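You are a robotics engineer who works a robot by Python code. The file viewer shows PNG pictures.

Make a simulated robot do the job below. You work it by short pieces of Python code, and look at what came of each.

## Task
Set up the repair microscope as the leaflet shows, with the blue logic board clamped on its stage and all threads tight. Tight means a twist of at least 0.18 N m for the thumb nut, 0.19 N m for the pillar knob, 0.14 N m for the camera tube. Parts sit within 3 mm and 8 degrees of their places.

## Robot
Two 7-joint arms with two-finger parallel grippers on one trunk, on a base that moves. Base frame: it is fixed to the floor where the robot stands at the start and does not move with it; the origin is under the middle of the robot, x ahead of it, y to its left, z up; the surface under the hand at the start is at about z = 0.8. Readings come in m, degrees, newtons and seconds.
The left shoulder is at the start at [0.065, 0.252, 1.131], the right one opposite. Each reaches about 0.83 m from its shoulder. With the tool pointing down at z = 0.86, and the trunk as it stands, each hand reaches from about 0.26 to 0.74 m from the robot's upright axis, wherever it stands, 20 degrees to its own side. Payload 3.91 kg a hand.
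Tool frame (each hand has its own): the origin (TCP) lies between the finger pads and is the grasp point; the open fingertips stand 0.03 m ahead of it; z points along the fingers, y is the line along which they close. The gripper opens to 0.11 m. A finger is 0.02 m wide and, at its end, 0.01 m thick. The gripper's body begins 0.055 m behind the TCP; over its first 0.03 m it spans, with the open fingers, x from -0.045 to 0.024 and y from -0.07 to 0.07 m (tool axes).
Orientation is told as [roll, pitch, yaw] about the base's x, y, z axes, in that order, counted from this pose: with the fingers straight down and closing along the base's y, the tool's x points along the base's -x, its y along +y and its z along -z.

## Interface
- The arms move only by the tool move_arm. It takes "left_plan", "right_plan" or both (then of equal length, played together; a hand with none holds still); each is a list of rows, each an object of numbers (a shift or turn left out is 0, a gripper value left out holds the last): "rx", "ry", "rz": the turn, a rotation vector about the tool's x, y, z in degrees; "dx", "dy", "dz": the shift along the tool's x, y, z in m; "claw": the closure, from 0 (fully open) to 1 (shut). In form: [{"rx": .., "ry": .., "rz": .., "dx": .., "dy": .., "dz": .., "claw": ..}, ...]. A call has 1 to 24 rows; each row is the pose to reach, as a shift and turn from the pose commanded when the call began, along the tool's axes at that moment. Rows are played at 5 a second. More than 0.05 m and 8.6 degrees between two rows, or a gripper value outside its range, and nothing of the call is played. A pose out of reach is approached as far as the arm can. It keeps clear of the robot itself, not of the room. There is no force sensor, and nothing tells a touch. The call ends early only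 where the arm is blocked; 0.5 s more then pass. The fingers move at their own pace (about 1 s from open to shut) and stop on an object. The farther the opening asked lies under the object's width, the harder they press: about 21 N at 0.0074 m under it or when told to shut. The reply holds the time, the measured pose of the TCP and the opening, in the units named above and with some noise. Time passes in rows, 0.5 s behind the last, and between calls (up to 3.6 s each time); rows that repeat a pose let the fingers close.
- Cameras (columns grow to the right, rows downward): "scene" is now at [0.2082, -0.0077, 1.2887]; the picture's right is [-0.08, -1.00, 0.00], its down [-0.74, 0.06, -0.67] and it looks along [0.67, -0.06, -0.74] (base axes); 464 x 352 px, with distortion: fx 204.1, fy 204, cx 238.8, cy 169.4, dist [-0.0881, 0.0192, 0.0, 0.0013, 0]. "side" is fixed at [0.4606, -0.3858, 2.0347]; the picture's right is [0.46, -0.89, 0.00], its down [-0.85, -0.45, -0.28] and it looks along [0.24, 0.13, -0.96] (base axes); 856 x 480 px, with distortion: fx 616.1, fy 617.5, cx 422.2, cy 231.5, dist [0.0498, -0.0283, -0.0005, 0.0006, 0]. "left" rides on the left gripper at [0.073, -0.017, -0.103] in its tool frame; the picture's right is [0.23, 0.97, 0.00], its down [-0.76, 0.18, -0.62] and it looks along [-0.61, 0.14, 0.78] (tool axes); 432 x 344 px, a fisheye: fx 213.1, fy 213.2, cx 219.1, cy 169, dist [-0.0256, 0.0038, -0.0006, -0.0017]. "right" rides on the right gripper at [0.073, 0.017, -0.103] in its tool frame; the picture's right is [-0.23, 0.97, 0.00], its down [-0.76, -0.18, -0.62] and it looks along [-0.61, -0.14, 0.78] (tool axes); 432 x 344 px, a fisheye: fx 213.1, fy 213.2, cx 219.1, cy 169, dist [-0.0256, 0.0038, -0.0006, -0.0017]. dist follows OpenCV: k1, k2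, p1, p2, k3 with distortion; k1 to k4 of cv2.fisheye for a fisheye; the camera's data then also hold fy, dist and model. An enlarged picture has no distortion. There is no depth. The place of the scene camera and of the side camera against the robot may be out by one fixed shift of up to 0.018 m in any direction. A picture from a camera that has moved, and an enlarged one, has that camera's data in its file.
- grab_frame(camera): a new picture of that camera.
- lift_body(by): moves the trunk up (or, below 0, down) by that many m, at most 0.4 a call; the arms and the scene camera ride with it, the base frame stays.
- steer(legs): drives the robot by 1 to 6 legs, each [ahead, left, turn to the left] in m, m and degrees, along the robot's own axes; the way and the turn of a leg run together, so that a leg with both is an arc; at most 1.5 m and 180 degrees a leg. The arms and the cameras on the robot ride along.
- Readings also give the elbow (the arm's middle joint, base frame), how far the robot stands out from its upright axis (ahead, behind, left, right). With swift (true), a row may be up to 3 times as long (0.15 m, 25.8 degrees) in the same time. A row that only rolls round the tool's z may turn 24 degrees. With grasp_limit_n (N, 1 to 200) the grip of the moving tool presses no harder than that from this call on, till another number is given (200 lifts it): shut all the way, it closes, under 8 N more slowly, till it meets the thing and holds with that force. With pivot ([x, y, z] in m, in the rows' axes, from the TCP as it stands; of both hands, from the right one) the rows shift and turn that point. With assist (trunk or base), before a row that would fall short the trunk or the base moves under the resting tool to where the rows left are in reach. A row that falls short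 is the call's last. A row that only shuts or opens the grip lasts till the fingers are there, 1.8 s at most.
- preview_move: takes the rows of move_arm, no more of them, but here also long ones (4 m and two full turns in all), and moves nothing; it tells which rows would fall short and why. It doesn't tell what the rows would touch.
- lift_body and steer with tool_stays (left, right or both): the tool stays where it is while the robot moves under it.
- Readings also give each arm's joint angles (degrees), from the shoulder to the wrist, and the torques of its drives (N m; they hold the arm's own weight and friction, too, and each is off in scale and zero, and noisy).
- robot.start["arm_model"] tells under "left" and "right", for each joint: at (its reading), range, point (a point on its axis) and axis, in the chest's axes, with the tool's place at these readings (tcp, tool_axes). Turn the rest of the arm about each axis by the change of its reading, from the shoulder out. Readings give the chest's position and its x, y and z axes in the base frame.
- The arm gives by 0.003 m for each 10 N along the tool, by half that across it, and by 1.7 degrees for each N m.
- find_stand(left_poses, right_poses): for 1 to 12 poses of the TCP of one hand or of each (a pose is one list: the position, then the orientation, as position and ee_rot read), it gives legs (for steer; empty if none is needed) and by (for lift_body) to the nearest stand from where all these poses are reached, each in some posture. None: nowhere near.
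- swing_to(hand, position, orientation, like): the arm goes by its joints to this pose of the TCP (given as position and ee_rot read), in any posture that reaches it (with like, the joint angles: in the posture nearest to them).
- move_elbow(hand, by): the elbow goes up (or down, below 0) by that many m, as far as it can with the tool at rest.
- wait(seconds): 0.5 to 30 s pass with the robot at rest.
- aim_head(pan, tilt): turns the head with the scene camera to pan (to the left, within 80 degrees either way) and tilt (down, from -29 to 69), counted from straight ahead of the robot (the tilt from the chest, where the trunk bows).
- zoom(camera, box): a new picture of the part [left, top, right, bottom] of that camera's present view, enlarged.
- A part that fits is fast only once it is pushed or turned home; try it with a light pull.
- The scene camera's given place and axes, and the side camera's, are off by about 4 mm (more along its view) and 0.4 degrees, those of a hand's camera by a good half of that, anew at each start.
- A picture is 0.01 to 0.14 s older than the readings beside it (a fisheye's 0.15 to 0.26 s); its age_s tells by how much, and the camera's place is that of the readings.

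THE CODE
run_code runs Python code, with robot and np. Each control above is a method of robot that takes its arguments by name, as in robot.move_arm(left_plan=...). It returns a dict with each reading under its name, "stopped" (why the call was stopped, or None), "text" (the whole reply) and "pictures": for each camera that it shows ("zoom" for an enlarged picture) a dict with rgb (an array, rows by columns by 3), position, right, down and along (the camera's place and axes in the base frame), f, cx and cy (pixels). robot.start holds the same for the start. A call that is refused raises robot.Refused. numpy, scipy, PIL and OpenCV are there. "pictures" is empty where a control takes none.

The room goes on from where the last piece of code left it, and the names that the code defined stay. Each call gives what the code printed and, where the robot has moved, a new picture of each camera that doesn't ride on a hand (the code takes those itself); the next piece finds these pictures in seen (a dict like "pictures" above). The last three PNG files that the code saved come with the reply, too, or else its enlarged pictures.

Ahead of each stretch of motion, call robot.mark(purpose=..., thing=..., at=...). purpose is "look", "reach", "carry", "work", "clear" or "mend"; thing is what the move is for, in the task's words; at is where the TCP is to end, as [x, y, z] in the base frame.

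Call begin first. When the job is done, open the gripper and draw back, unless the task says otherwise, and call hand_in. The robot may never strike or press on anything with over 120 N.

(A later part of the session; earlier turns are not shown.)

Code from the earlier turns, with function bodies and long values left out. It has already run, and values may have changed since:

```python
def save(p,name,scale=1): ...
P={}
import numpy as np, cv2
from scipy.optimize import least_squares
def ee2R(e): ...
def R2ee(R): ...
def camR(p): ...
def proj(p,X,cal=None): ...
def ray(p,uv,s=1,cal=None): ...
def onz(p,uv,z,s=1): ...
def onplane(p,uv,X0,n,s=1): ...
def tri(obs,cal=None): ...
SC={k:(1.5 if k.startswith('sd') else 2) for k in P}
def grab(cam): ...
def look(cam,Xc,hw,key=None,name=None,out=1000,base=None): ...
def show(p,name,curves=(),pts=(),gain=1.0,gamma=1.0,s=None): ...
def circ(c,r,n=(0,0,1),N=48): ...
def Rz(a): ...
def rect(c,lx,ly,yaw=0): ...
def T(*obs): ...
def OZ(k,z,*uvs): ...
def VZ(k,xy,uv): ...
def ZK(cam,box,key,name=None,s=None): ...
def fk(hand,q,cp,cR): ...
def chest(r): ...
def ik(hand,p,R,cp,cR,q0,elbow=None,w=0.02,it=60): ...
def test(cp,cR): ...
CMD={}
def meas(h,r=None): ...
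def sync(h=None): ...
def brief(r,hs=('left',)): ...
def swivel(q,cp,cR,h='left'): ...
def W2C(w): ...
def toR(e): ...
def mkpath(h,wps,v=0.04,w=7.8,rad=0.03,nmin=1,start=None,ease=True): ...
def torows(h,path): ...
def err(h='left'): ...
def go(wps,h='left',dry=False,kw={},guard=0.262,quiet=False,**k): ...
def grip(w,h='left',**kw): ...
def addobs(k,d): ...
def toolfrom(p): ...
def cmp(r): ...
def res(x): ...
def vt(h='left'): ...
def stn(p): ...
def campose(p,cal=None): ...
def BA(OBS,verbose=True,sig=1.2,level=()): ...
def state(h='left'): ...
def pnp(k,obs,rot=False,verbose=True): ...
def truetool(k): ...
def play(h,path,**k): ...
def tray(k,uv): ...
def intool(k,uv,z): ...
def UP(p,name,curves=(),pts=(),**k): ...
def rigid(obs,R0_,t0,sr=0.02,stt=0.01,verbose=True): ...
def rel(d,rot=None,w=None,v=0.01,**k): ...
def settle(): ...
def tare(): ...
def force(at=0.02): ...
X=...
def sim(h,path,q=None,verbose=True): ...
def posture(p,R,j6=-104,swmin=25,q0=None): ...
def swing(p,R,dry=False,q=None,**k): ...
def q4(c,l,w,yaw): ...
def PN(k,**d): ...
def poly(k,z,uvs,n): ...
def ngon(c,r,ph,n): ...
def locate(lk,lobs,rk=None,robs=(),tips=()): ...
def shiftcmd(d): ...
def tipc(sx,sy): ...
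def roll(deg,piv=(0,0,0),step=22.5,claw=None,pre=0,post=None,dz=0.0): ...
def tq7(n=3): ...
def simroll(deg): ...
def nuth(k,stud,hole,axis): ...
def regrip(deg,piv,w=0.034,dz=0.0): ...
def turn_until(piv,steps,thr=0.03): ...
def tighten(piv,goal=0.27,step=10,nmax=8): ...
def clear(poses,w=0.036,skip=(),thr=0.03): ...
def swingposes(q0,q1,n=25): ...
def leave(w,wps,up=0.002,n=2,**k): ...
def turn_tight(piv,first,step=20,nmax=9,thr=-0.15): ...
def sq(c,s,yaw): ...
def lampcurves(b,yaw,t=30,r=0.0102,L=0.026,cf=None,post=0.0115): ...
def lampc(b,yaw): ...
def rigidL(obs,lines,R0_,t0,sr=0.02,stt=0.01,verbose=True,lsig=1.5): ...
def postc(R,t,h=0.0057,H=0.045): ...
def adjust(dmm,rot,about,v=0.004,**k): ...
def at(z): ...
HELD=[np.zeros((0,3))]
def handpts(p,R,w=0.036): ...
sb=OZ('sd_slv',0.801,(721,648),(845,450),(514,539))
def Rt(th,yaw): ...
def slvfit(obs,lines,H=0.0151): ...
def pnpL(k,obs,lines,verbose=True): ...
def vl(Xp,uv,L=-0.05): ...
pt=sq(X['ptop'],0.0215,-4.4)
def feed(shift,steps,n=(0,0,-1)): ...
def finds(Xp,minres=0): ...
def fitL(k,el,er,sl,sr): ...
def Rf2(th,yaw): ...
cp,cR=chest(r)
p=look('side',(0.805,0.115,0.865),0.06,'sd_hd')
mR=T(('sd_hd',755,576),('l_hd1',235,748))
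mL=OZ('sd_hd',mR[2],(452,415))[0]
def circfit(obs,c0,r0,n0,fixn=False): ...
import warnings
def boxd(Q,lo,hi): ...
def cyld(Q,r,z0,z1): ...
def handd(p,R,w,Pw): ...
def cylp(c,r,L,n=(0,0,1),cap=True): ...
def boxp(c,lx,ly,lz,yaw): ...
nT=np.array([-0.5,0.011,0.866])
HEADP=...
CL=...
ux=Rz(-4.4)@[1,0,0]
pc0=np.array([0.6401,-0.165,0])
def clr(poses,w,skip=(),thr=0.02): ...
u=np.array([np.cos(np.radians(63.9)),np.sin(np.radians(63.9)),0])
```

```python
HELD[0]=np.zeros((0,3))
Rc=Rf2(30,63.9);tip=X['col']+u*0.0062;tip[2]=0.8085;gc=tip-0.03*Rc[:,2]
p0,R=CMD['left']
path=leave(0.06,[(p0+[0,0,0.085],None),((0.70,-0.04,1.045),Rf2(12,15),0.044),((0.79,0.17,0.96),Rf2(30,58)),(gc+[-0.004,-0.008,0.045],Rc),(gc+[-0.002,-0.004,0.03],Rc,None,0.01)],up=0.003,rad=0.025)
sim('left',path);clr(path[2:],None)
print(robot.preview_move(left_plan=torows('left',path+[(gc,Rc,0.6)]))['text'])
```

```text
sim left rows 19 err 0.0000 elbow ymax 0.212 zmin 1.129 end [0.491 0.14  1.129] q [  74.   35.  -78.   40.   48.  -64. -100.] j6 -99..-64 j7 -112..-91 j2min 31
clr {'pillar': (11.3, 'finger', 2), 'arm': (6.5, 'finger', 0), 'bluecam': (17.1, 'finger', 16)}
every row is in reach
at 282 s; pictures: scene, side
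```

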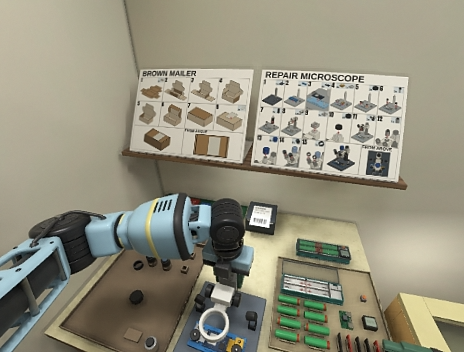

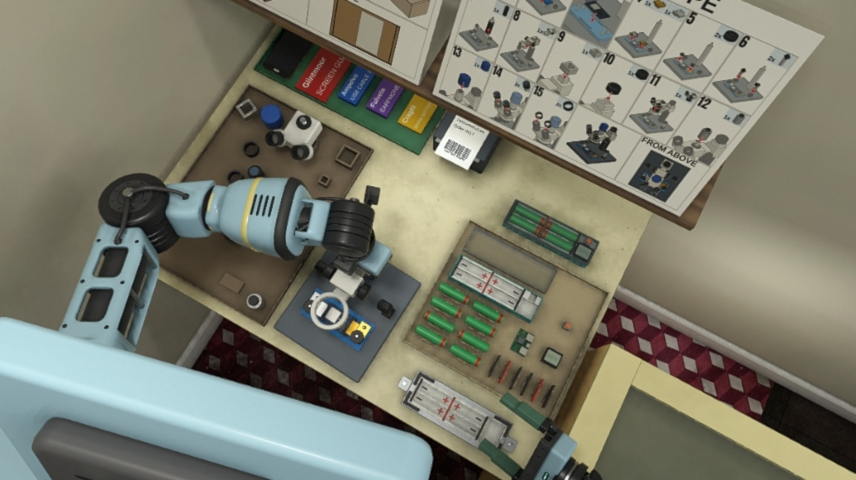

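```python
path=leave(0.06,[(p0+[0,0,0.088],None),((0.70,-0.04,1.045),Rf2(12,15)),((0.79,0.17,0.96),Rf2(30,58),0.044),(gc+[-0.004,-0.008,0.045],Rc),(gc+[-0.002,-0.004,0.028],Rc,None,0.01)],up=0.003,rad=0.025)
robot.mark(purpose='reach',thing='collar',at=[float(v) for v in gc])
play('left',path);settle();state()
cq=sq(X['col'],0.034,63.9)
p=look('left',X['col'],0.045,'l_c1');show(p,'a.png',[cq,circ([0.8375,0.1855,0.834],0.0218)],gamma=0.7)
p=look('side',(0.575,-0.16,0.95),0.06,'sd_c1');show(p,'b.png',[pt],gamma=0.8)
p=look('right',np.array([0.585,-0.16,0.95]),0.085,'r_c1');show(p,'c.png',[pt],gamma=0.6)
```

```text
left t 286.0 pos [0.8263, 0.234, 0.8622] rot [0.1, 30.1, -116.0] w 0.0442 
  q [74.4, 35.1, -77.2, 39.5, 47.1, -63.3, -100.1] tq [16.03, 4.24, 4.92, 0.92, -0.19, 0.34, 0.11] elb [0.4912, 0.1381, 1.1264]
  err mm [ 2.27  0.7  -0.28] deg [ 0.05 -0.12  0.05]
cam-cmd [ 2.1  1.1 -1.2] [ 0.05 -0.22  0.16] read-cmd [ 2.4  0.5 -0.2]
at 287 s; pictures: scene, side, a.png, b.png, c.png
```

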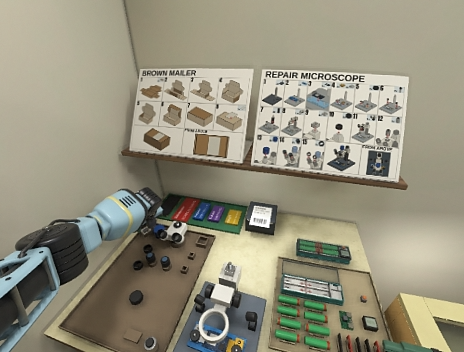

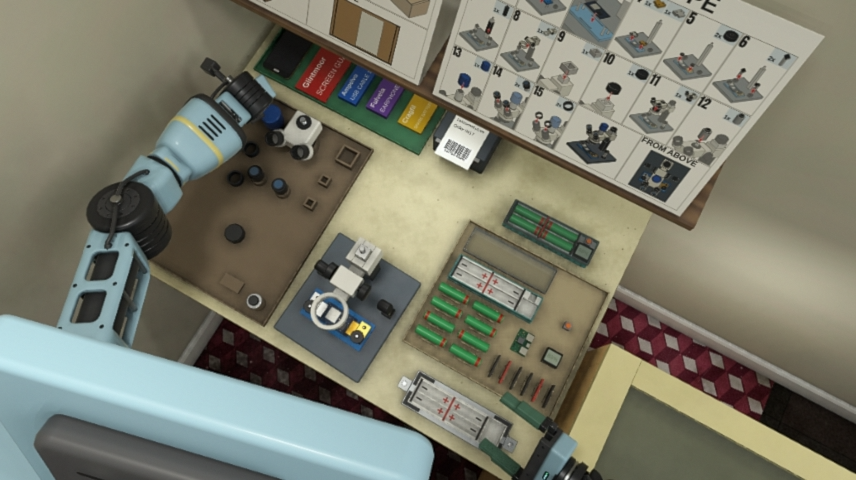

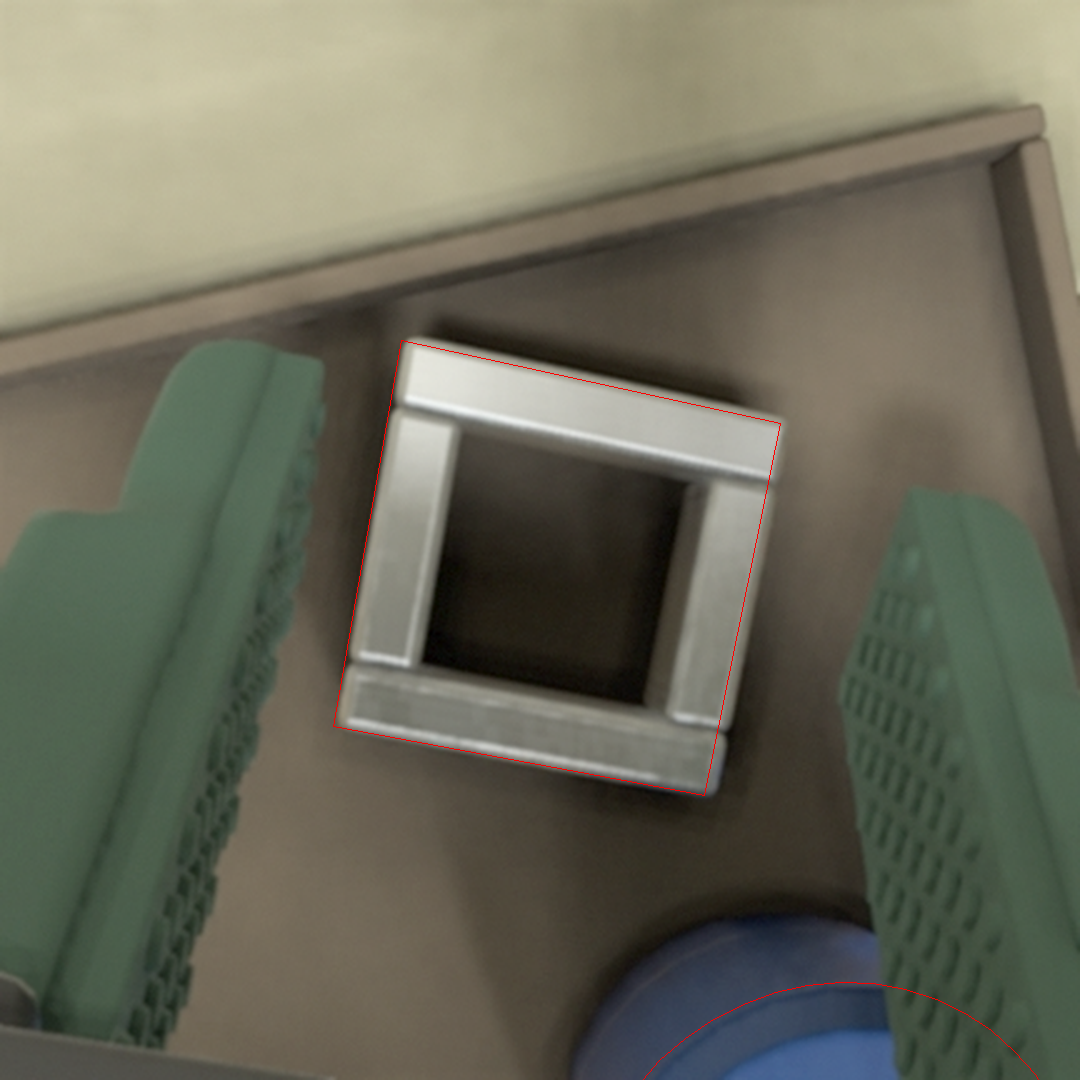

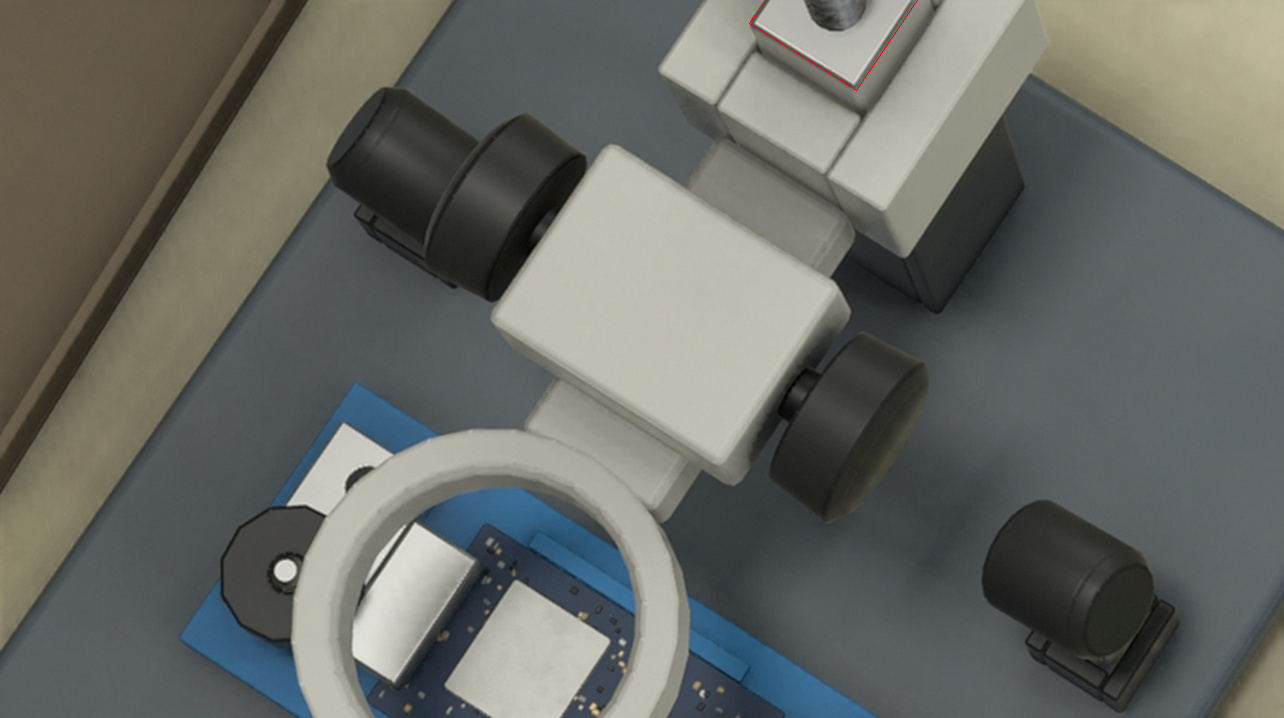

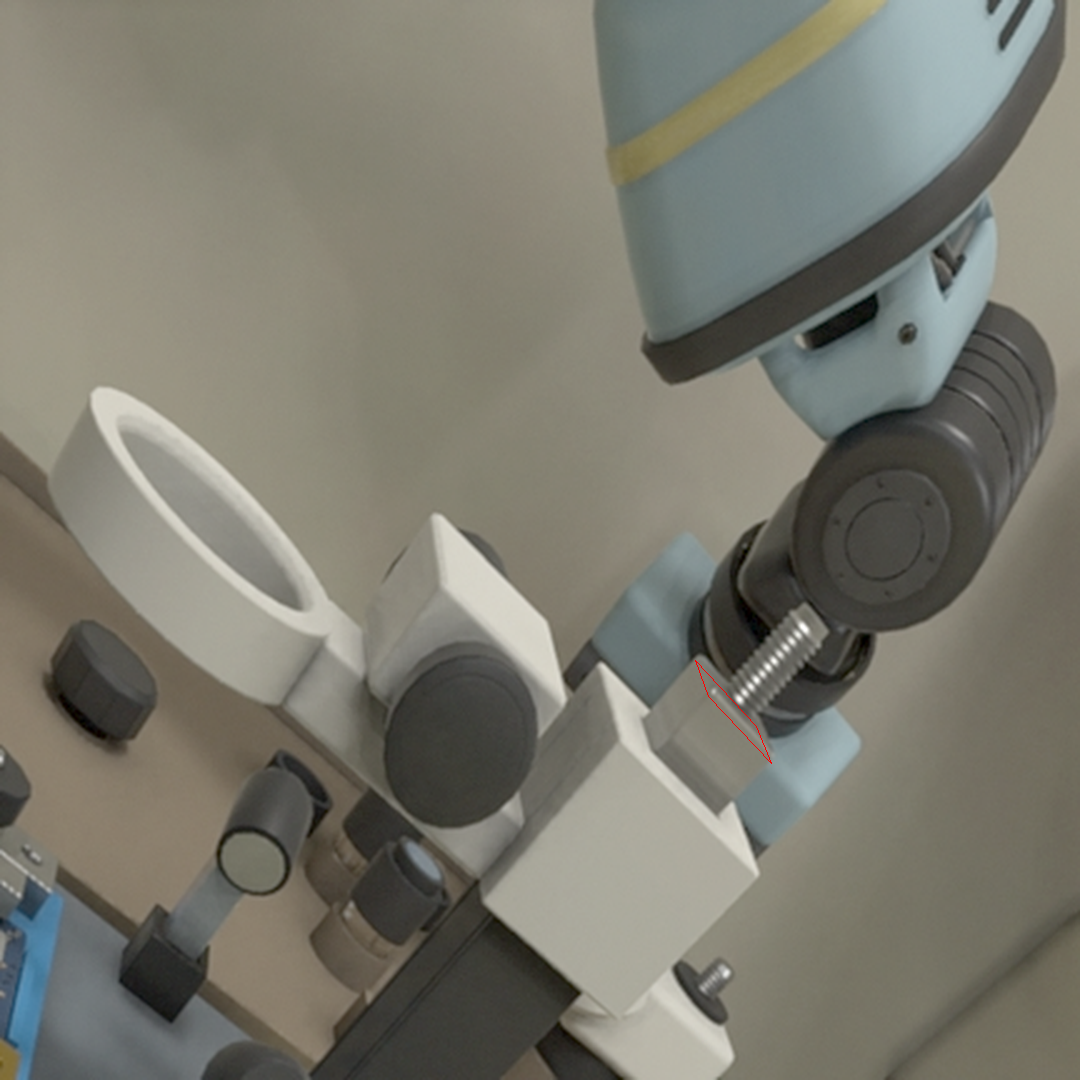

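```python
cq=sq(X['col'],0.0343,63.9)
d=locate('l_c1',[(cq[0],(406,334)),(cq[1],(787,418)),(cq[2],(716,798)),(cq[3],(335,727))])
shiftcmd(d)
g=gc+[0,0,0.0005]
go([(g+[0,0,0.012],Rc,None,0.01),(g,Rc,None,0.006)],rad=0.005)
tare();grip(0.0);force();settle();state()
p=look('left',X['col'],0.035,'l_c2');show(p,'a.png',[cq],gamma=0.7)
```

```text
true tool [0.8256 0.2344 0.86  ] minus cmd [ 1.61  1.08 -2.45] adj [-0.5 -0.1 -1.3] res [-0.2 -0.  -0.6 -0.4  0.2  1.7  0.3 -1.7 -0.4  0.4 -0.1]
left t 288.0 pos [0.8254, 0.2362, 0.8394] rot [0.1, 30.1, -116.0] w 0.0442 
  q [72.9, 32.1, -76.8, 33.1, 47.1, -59.5, -101.8] tq [15.69, 4.07, 4.33, 0.36, -0.14, 0.42, 0.1] elb [0.4967, 0.1222, 1.1177]
  err mm [-0.63 -1.1   4.42] deg [ 0.05 -0.12  0.05]
left t 288.5 pos [0.8255, 0.2361, 0.8394] rot [0.1, 30.1, -116.0] w 0.0339 
  q [72.9, 32.1, -76.8, 33.1, 47.1, -59.5, -101.8] tq [15.92, 4.19, 4.14, 0.92, -0.16, 0.35, 0.12] elb [0.4967, 0.1222, 1.1177]
  err mm [-0.53 -1.2   4.42] deg [ 0.05 -0.12  0.05]
  hand pushes with F [-1.3 -1.   1.3] M [ 0.09 -0.12 -0.02] dtq [ 0.23  0.12 -0.19  0.56 -0.02 -0.07  0.02]
cam-cmd [-1.1 -1.5  4.7] [ 0.03 -0.11  0.09] read-cmd [-0.5 -1.3  4.4]
at 289 s; pictures: scene, side, a.png
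```

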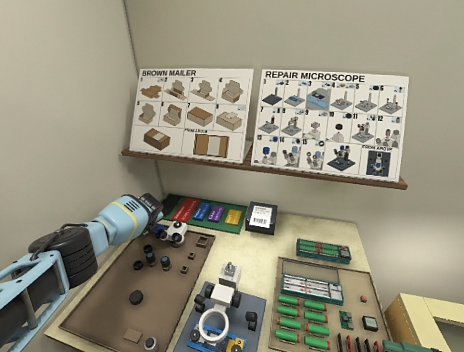

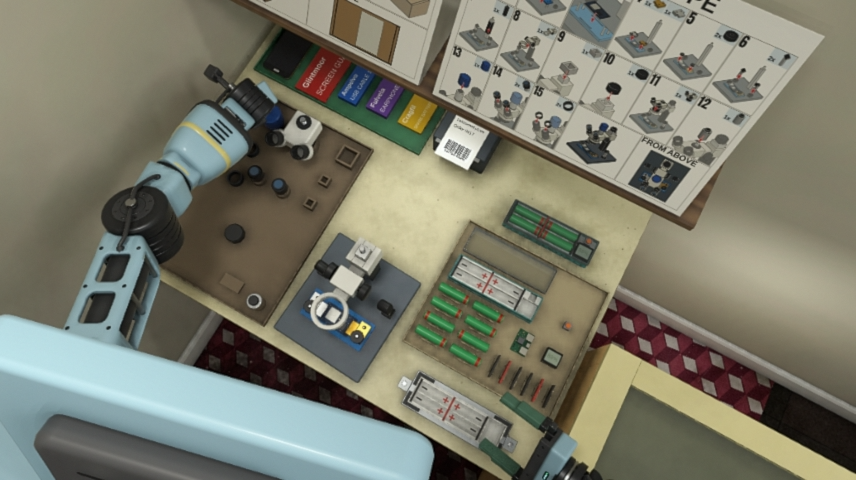

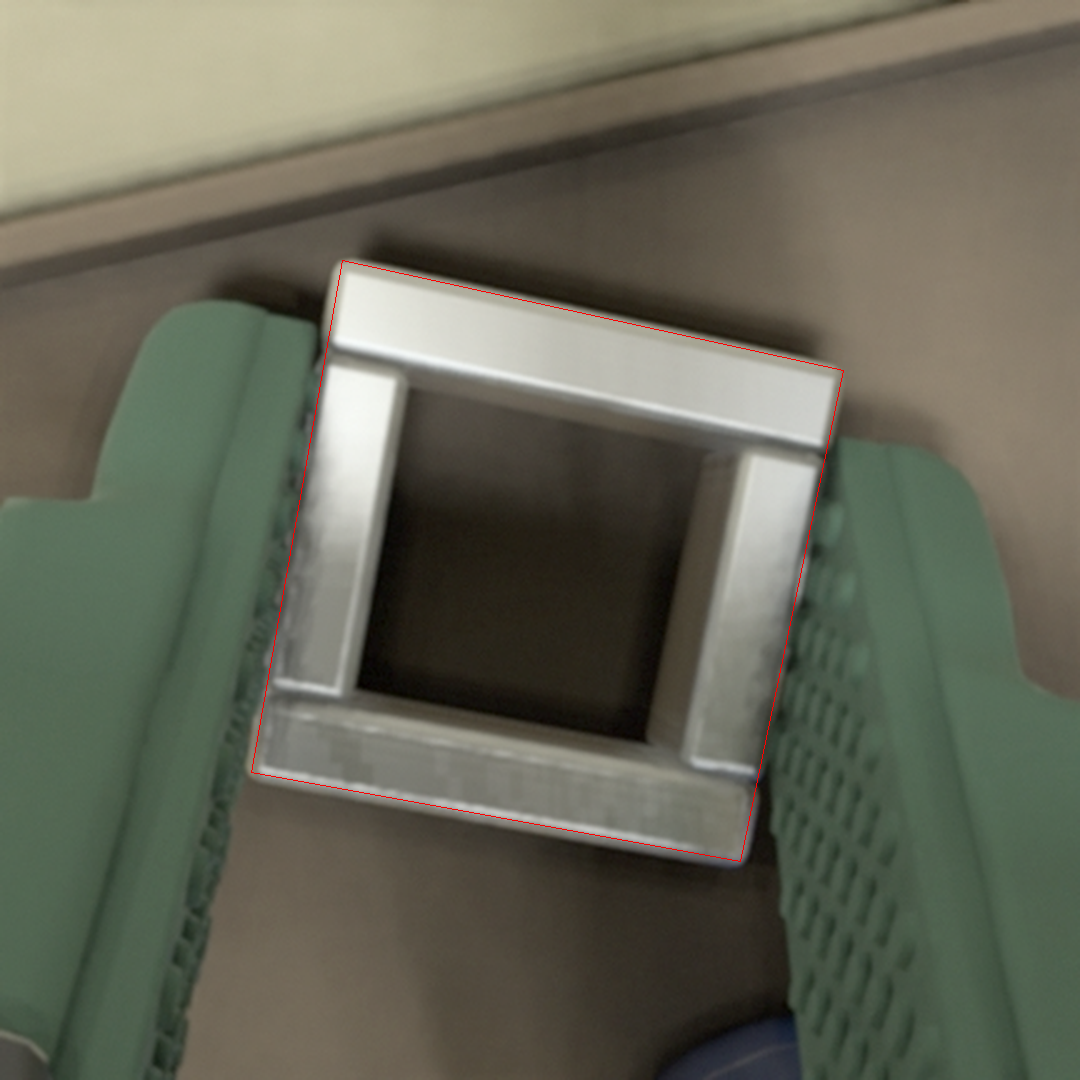

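```python
d=locate('l_c2',[(cq[0],(337,257)),(cq[1],(846,369)),(cq[2],(744,868)),(cq[3],(244,777))])
a,b=truetool('l_c2');CB=b.T@(X['col']-[0,0,0.0165]-a);print(CB)
Rp=Rf2(30,-4.4);hov=X['ptop']+[0,0,0.003]-Rp@CB;p0=CMD['left'][0]
pc=mkpath('left',[(p0+[0,0,0.035],None,None,0.015),((0.79,0.17,0.965),Rf2(30,52)),((0.68,-0.08,1.06),Rf2(30,8)),(hov+[0,0,0.033],Rp,None,0.025),(hov,Rp,None,0.01)],rad=0.015)
sim('left',pc);clr(pc,0.034,skip=('floor',));print(np.array([p+R@CB for p,R,c in pc[-7:]]).round(3))
robot.mark(purpose='carry',thing='collar',at=[float(v) for v in hov-[0,0,0.019]])
play('left',pc);settle();state()
p=look('left',X['ptop']+[0,0,0.012],0.03,'l_c3');show(p,'a.png',[pt],pts=[X['stud']],gamma=0.7)
p=look('right',X['ptop']+[0,0,0.005],0.035,'r_c3');show(p,'b.png',[pt],gamma=0.6)
```

```text
true tool [0.8253 0.2358 0.8373] minus cmd [-0.72 -1.53  2.32] adj [ 0.3 -0.  -2.4] res [ 0.2 -0.  -1.2 -0.1  0.   0.3 -0.2 -0.8 -0.   0.6  0.2]
[-0.0091 -0.0001  0.0367]
sim left rows 21 err 0.0000 elbow ymax 0.222 zmin 1.118 end [0.498 0.149 1.16 ] q [ 81.  37. -83. 128.  46. -92. -98.] j6 -94..-60 j7 -103..-96 j2min 32
clr {'bluecam': (9.3, 'finger', 0), 'rimL': (11.2, 'finger', 0), 'pillar': (10.4, 'finger', 20)}
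[[ 0.671 -0.113  1.02 ]
 [ 0.658 -0.134  1.018]
 [ 0.646 -0.155  1.015]
 [ 0.641 -0.164  1.006]
 [ 0.64  -0.165  0.996]
 [ 0.64  -0.165  0.986]
 [ 0.64  -0.165  0.982]]
left t 293.6 pos [0.6295, -0.1654, 1.0222] rot [0.1, 30.0, 175.6] w 0.0336 
  q [83.5, 37.3, -84.0, 127.9, 46.7, -91.6, -96.7] tq [10.89, 0.8, 7.96, 1.18, -0.27, 0.39, 0.07] elb [0.5021, 0.1509, 1.1697]
  err mm [-0.18 -1.14  4.39] deg [-0.09  0.01 -0.05]
cam-cmd [-1.  -0.4  2.9] [-0.03  0.04  0.03] read-cmd [-0.3 -1.   4.5]
at 294 s; pictures: scene, side, a.png, b.png
```

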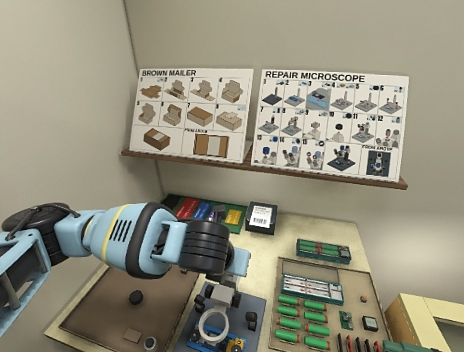

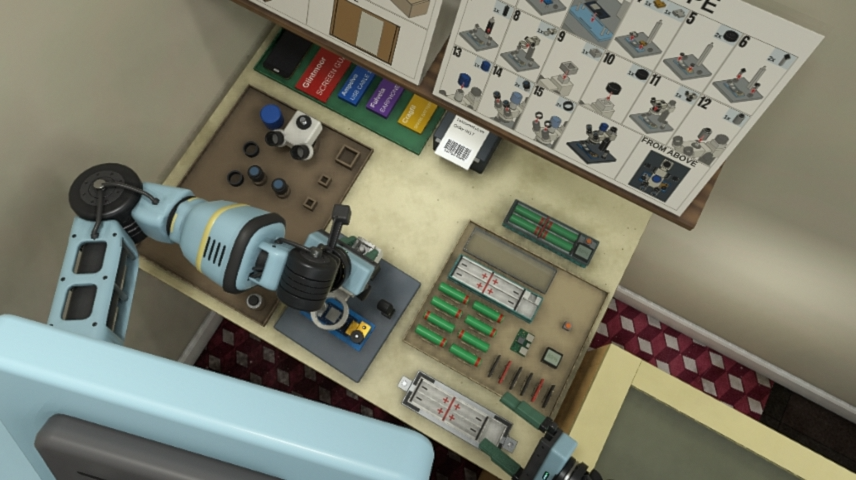

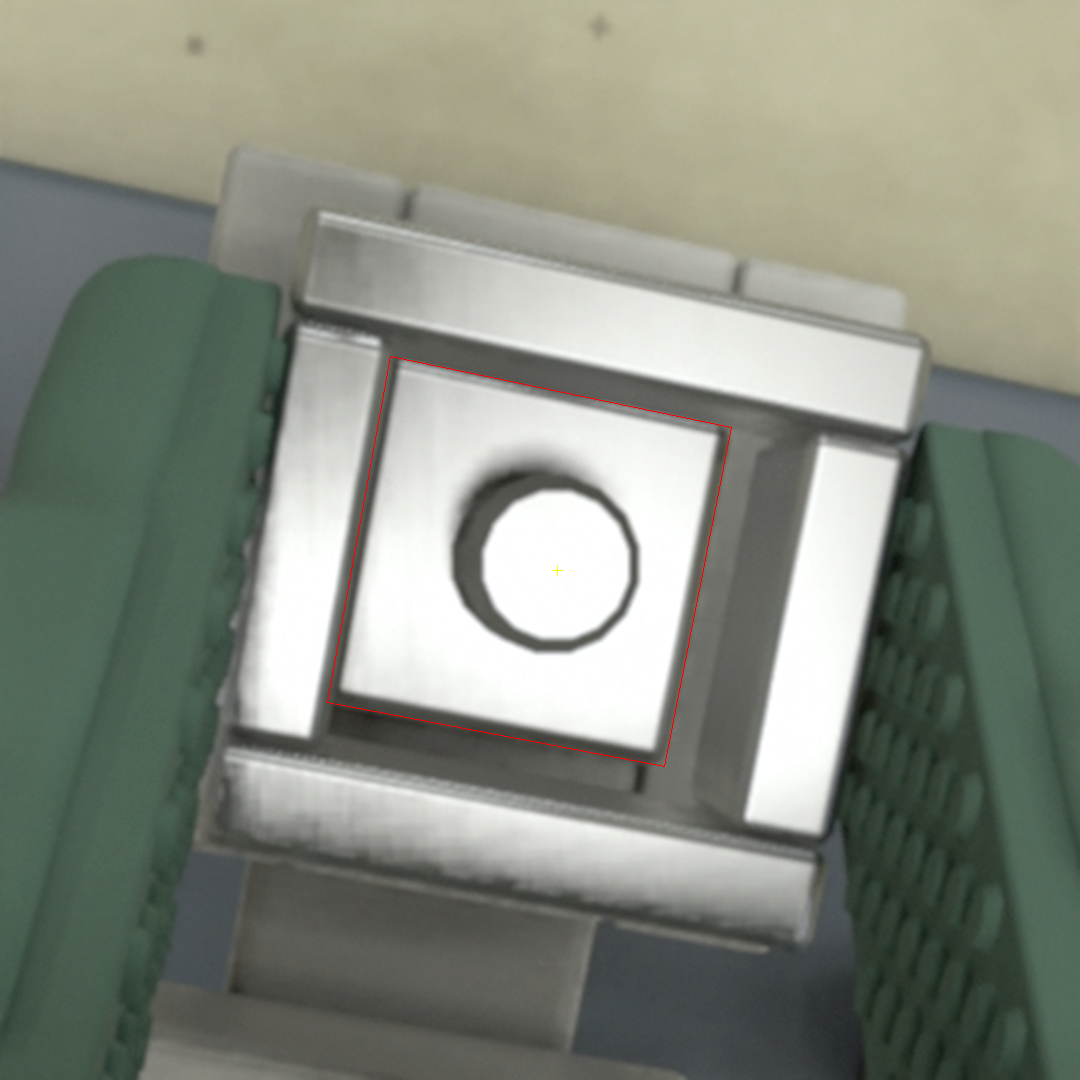

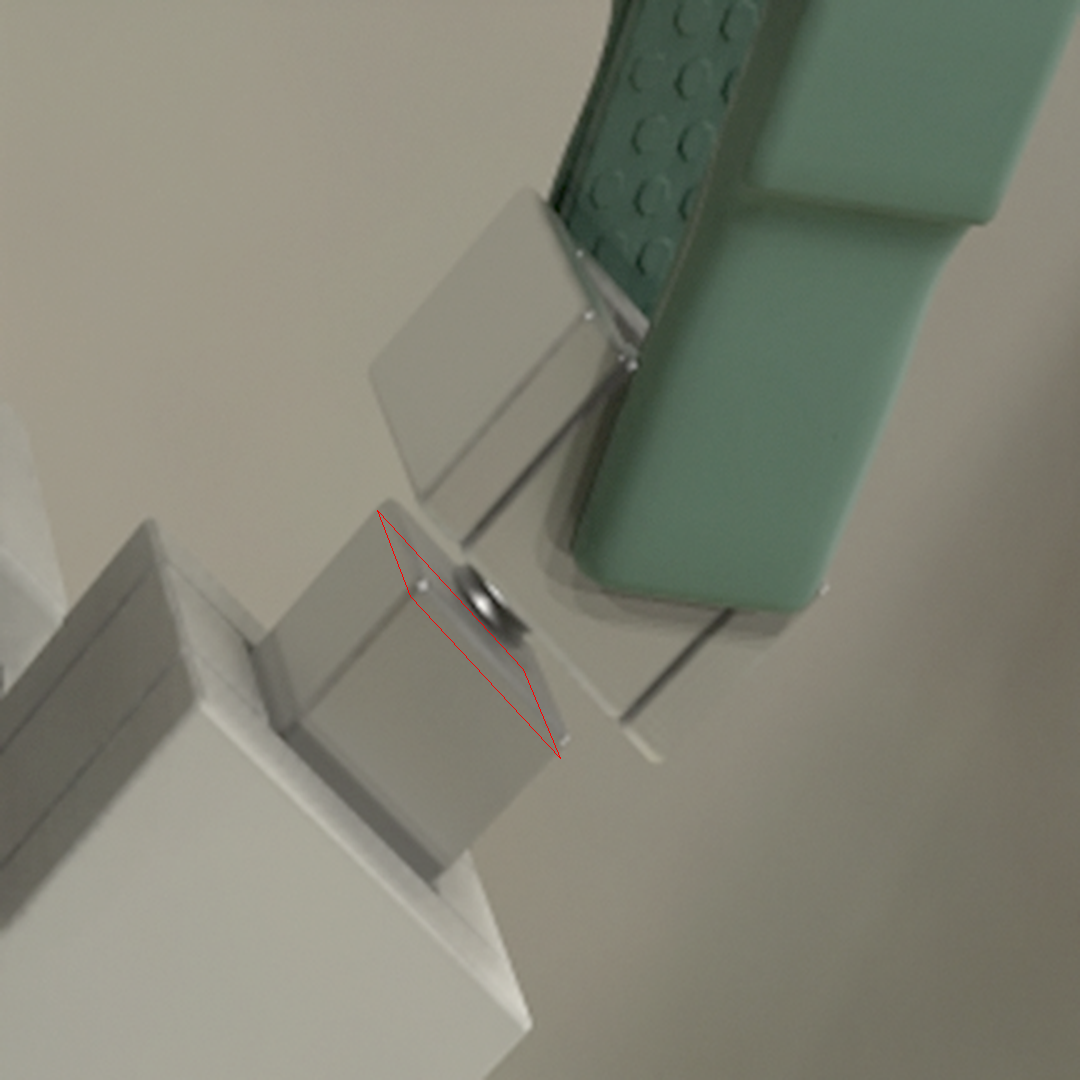

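```python
pnpL('l_c3',[(pt[0],(392,353)),(pt[1],(731,423)),(pt[2],(665,764)),(pt[3],(330,703)),(X['stud'],(557,565))],[])
pnpL('r_c3',[(pt[3],(388,497)),(pt[2],(421,586)),(pt[1],(570,744))],[])
H=0.0171;Z=0.0165
Rb,tb=rigidL([('l_c3',(H,H,Z),(310,205)),('l_c3',(H,-H,Z),(933,337)),('l_c3',(-H,-H,Z),(812,950)),('l_c3',(-H,H,Z),(196,845)),('r_c3',(-H,H,0),(366,373)),('r_c3',(-H,-H,0),(420,503)),('r_c3',(H,-H,0),(660,765)),('r_c3',(-H,H,Z),(528,185)),('r_c3',(-H,-H,Z),(590,315)),('r_c3',(H,-H,Z),(828,592))],[],Rz(-4.4),X['ptop'])
show(P['l_c3'],'a.png',[(pt,'lime')]+postc(Rb,tb,0.0116,Z),gamma=0.7)
```

```text
pnp l_c3 [-0.18  0.02 -0.07] res [-0.9 -0.1  1.3  1.7 -0.1 -0.3 -1.5 -3.4  1.1  1.8]
pnp r_c3 [-0.63 -1.5  -1.02] res [-0.7  0.8 -0.4 -2.6  1.   1.9]
shift [-1.26 -0.54  5.05] turn [0.02 0.16 0.23] res [-1.4  1.1 -0.1  2.1 -3.5  0.8  3.6 -2.   4.3 -7.4  5.  -3.5  6.3  0.3 -7.3  3.9 -4.   1.7  0.2  6.3]
at 294 s; pictures: a.png
```

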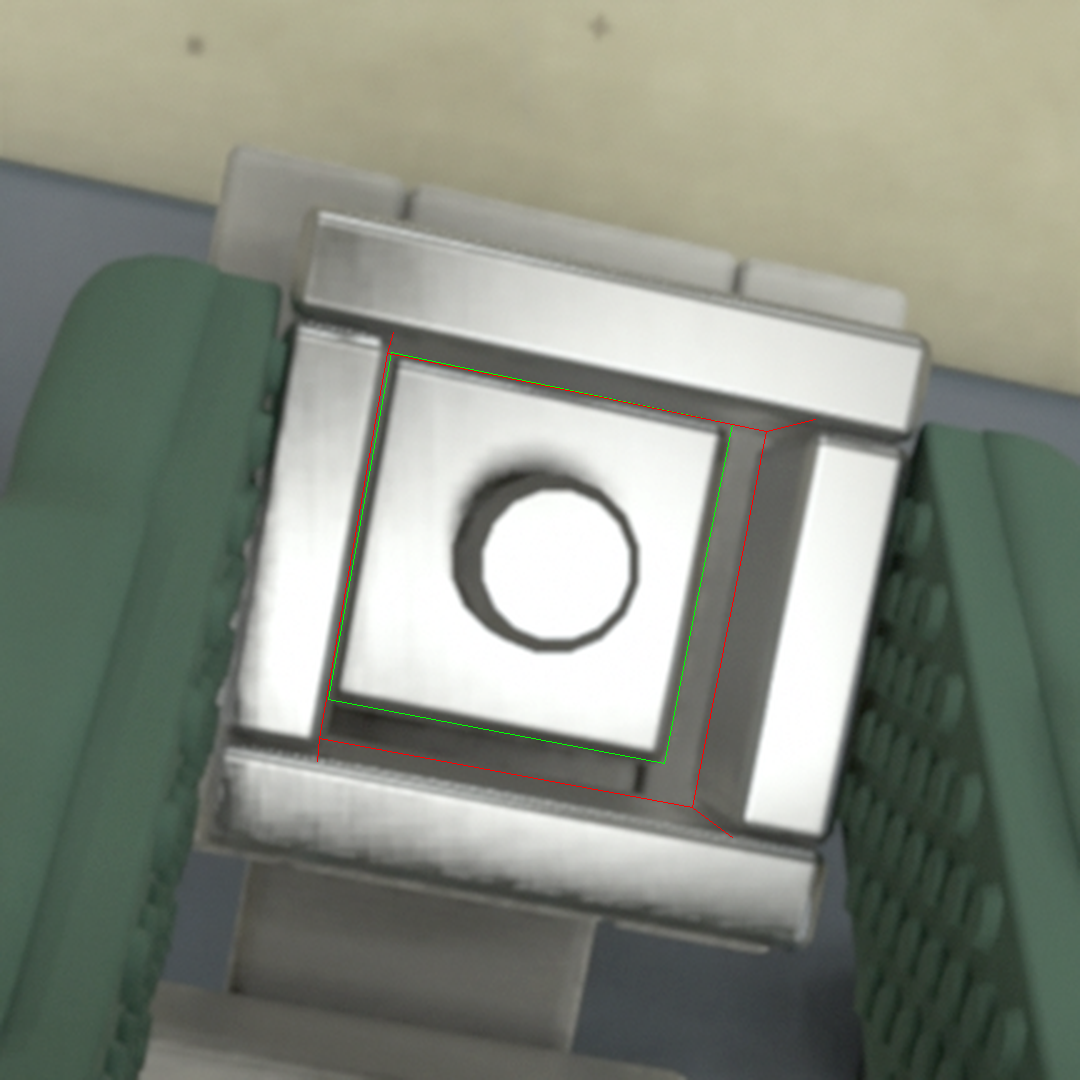

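```python
adjust([1.2,0.5,-3.2],[0,0,-0.2],CB);settle();tare()
p=look('left',X['ptop']+[0,0,0.012],0.03,'l_c4');show(p,'a.png',gamma=0.9)
```

```text
left t 294.5 pos [0.6303, -0.1651, 1.0188] rot [0.2, 30.0, 175.6] w 0.0336 
  q [83.2, 37.3, -84.2, 127.6, 46.3, -91.2, -96.9] tq [11.04, 1.0, 7.84, 1.49, -0.28, 0.35, 0.07] elb [0.5021, 0.1484, 1.1657]
  err mm [-0.58 -1.38  4.19] deg [-0.17  0.01  0.1 ]
at 295 s; pictures: scene, side, a.png
```

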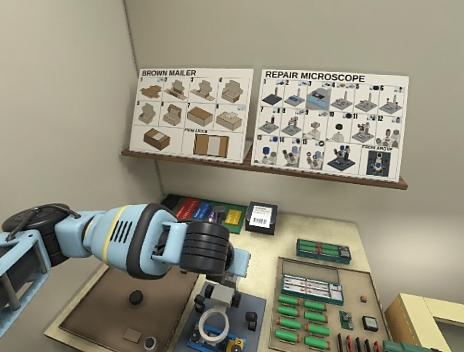

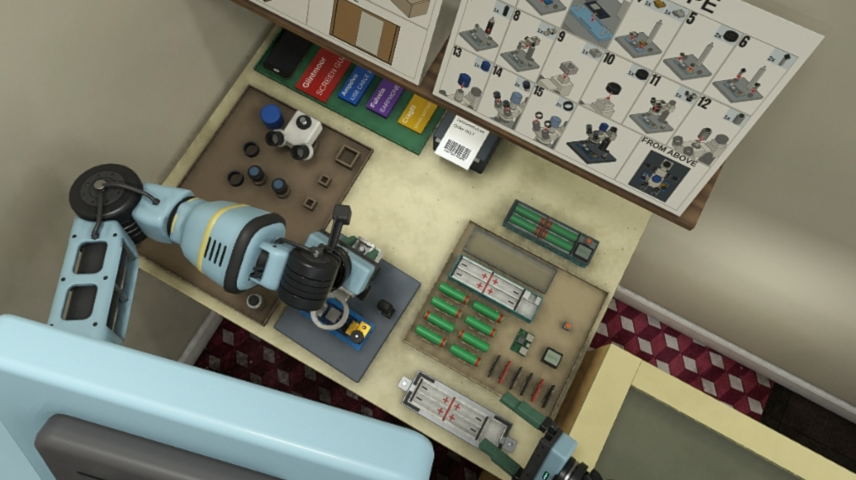

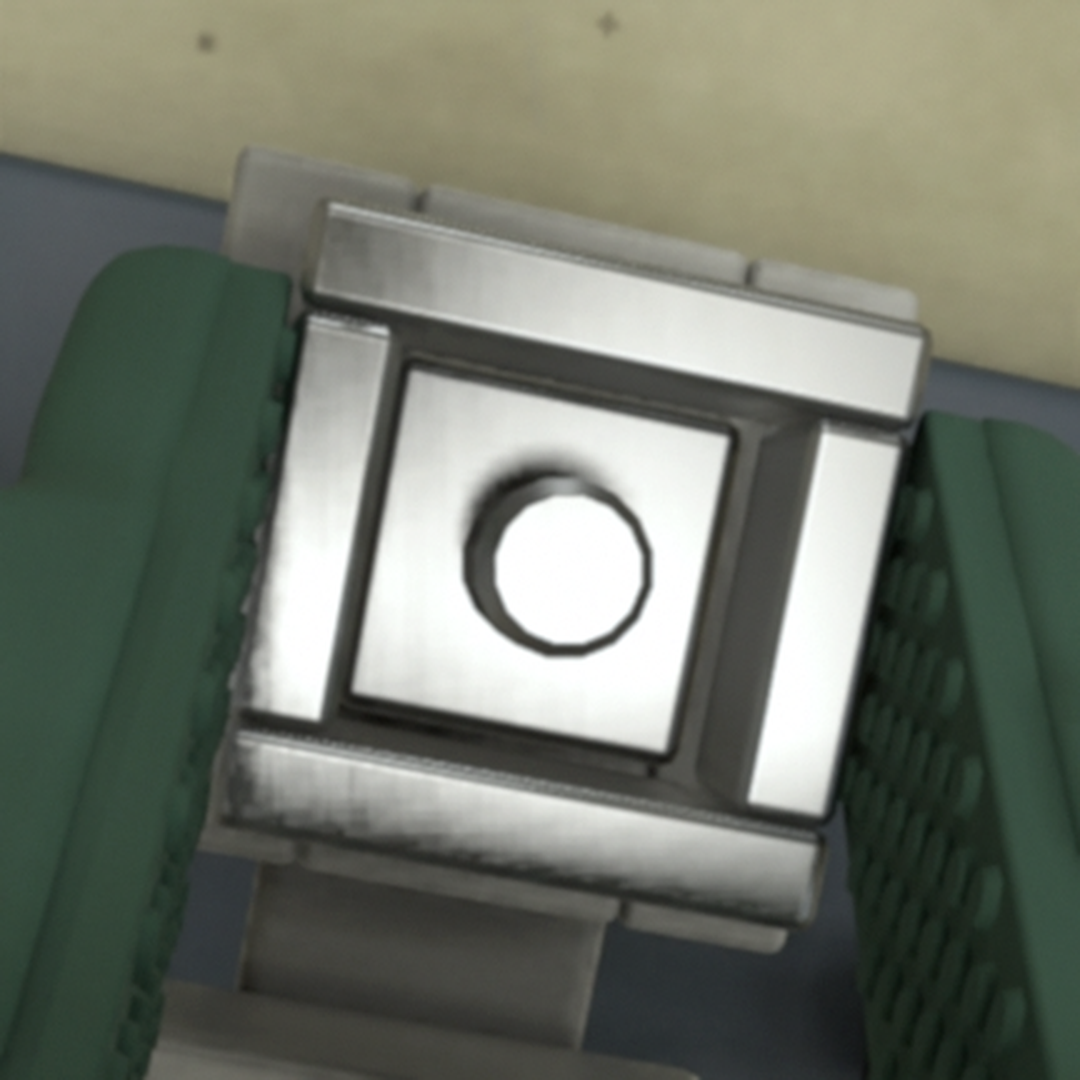

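```python
w=feed([0.35,0.35,0],[0,2,4.5])
if w[2]>-3.5:
    rel([0,0,-14],v=0.005);force()
p=look('right',X['ptop']+[0,0,0.0],0.035,'r_c5');UP(p,'b.png',gamma=0.6)
p=look('side',(0.58,0.117,0.815),0.03,'sd_kn');show(p,'a.png',gamma=0.5)
print(finds((0.58,0.117,0.815))[:8])
```

```text
left t 296.1 pos [0.6297, -0.163, 1.0142] rot [0.2, 30.1, 175.6] w 0.0336 
  q [82.6, 37.7, -84.6, 127.6, 45.4, -90.4, -96.9] tq [10.28, 2.22, 7.29, 1.55, -0.12, -0.27, 0.06] elb [0.4994, 0.1516, 1.1637]
  err mm [-1.53  0.37  4.09] deg [-0.18 -0.09  0.1 ]
  hand pushes with F [-1.4  3.1 -1. ] M [-0.07 -0.17 -0.11] dtq [-0.97  1.44 -0.74  0.01  0.13 -0.54 -0.07]
left t 297.0 pos [0.6293, -0.1635, 1.0033] rot [0.1, 30.2, 175.7] w 0.0336 
  q [81.4, 37.5, -85.6, 126.8, 43.6, -89.5, -96.8] tq [8.69, 1.36, 5.8, 1.23, 0.23, 0.28, 0.16] elb [0.498, 0.1499, 1.1564]
  err mm [-1.93 -0.13  7.19] deg [-0.1  -0.19  0.25]
  hand pushes with F [-0.4  0.3 -6.2] M [-0.13 -0.22 -0.03] dtq [-2.56  0.58 -2.23 -0.31  0.48  0.01  0.03]
[(np.float64(7.26), 'sd_kn'), (np.float64(3.05), 'sd_fa'), (np.float64(2.42), 'r_i'), (np.float64(2.14), 'sd_c'), (np.float64(2.12), 'r_x'), (np.float64(2.12), 'r_w'), (np.float64(2.12), 'r_v'), (np.float64(2.12), 'r_q')]
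at 297 s; pictures: scene, side, b.png, a.png
```

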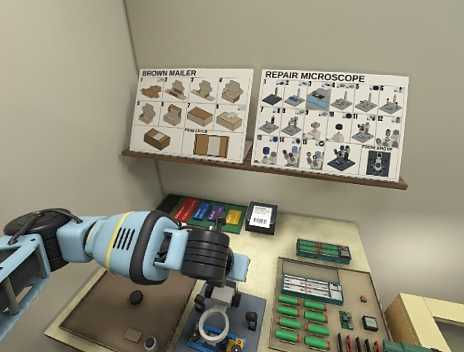

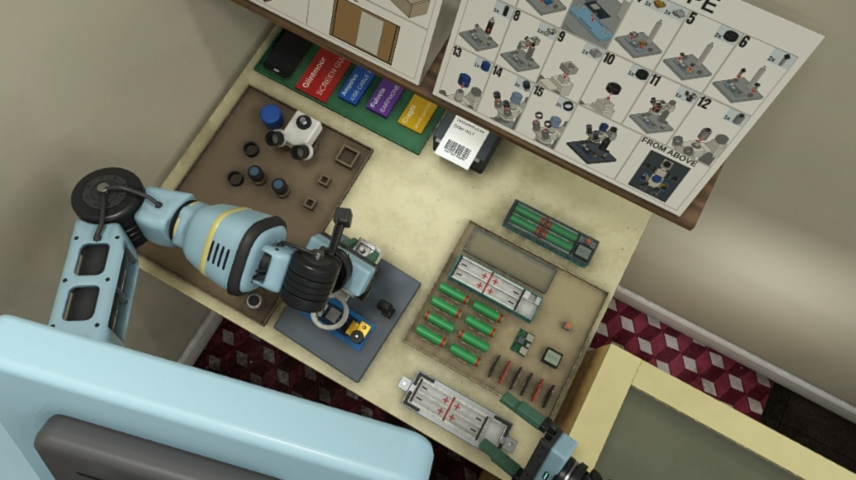

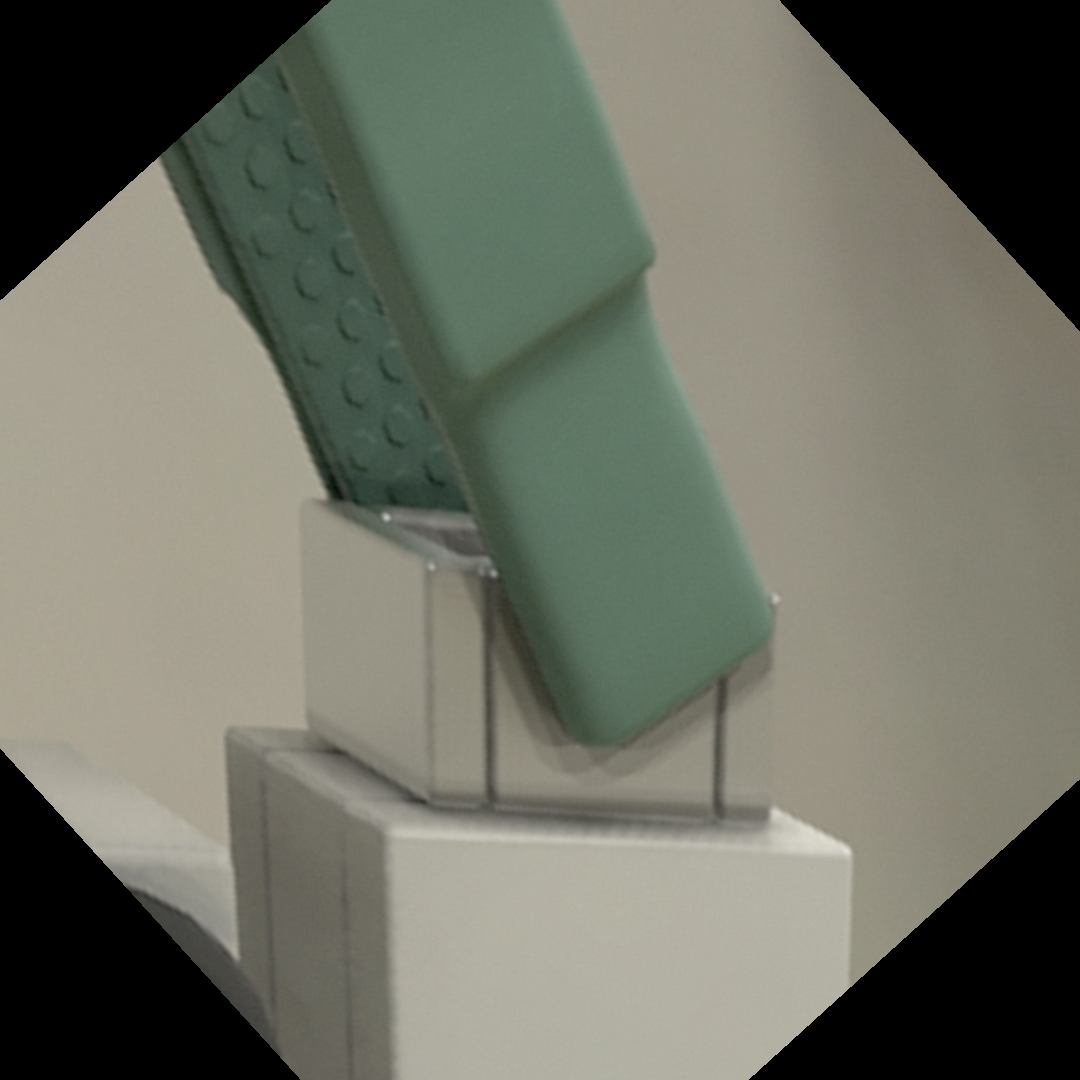

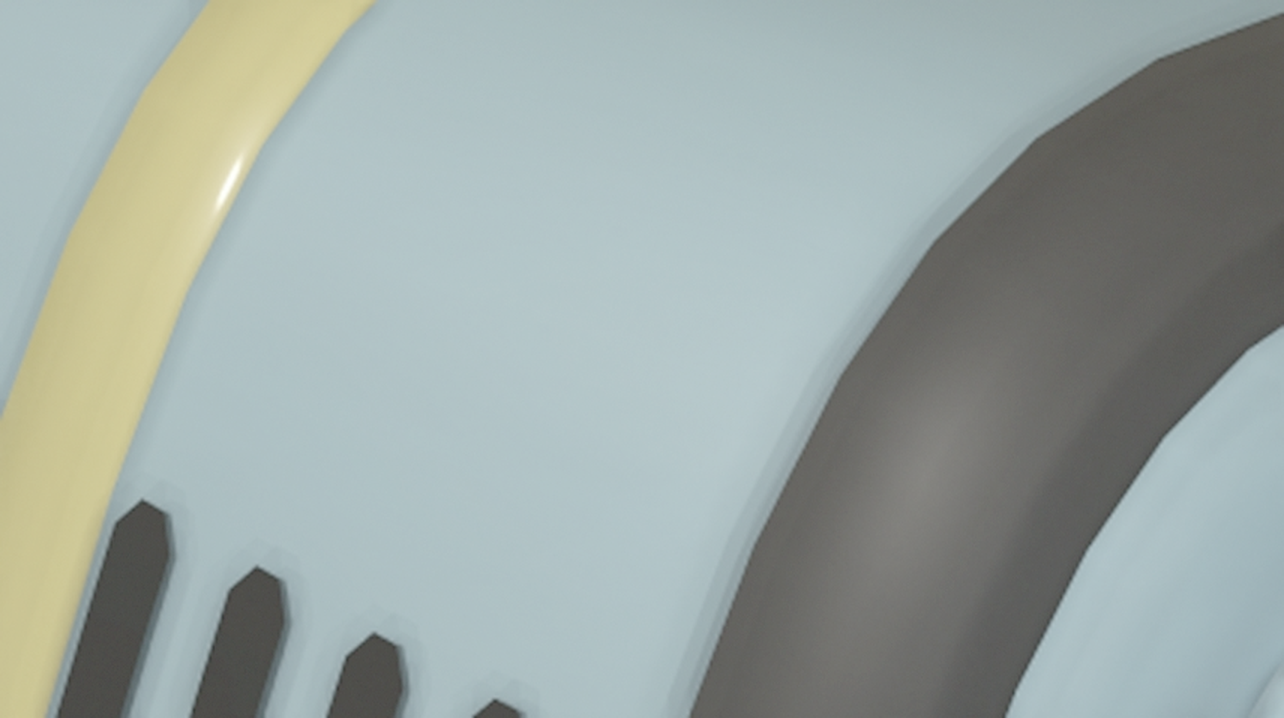

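```python
def crop(k,c,hw,name,z=4,gamma=0.5):
    p=P[k];s=SC[k];uv=proj(p,np.array(c));x0,y0=int(uv[0]-hw),int(uv[1]-hw)
    q=dict(p);q['rgb']=p['rgb'][max(y0,0):y0+2*hw,max(x0,0):x0+2*hw];q['cx']=p['cx']-max(x0,0);q['cy']=p['cy']-max(y0,0);q['s']=z;P[k+'_c']=q;SC[k+'_c']=z;show(q,name,gamma=gamma);return k+'_c'
crop('sd_fa',(0.58,0.117,0.815),100,'a.png',z=5)
p=look('right',(0.58,0.117,0.812),0.03,'r_kn');show(p,'b.png',gamma=0.5)
p=robot.zoom(camera='side',box=[575,60,665,130])['pictures']['zoom'];p['cam']='side';show(p,'c.png',s=1.3)
```

```text
at 297 s; pictures: a.png, b.png, c.png
```

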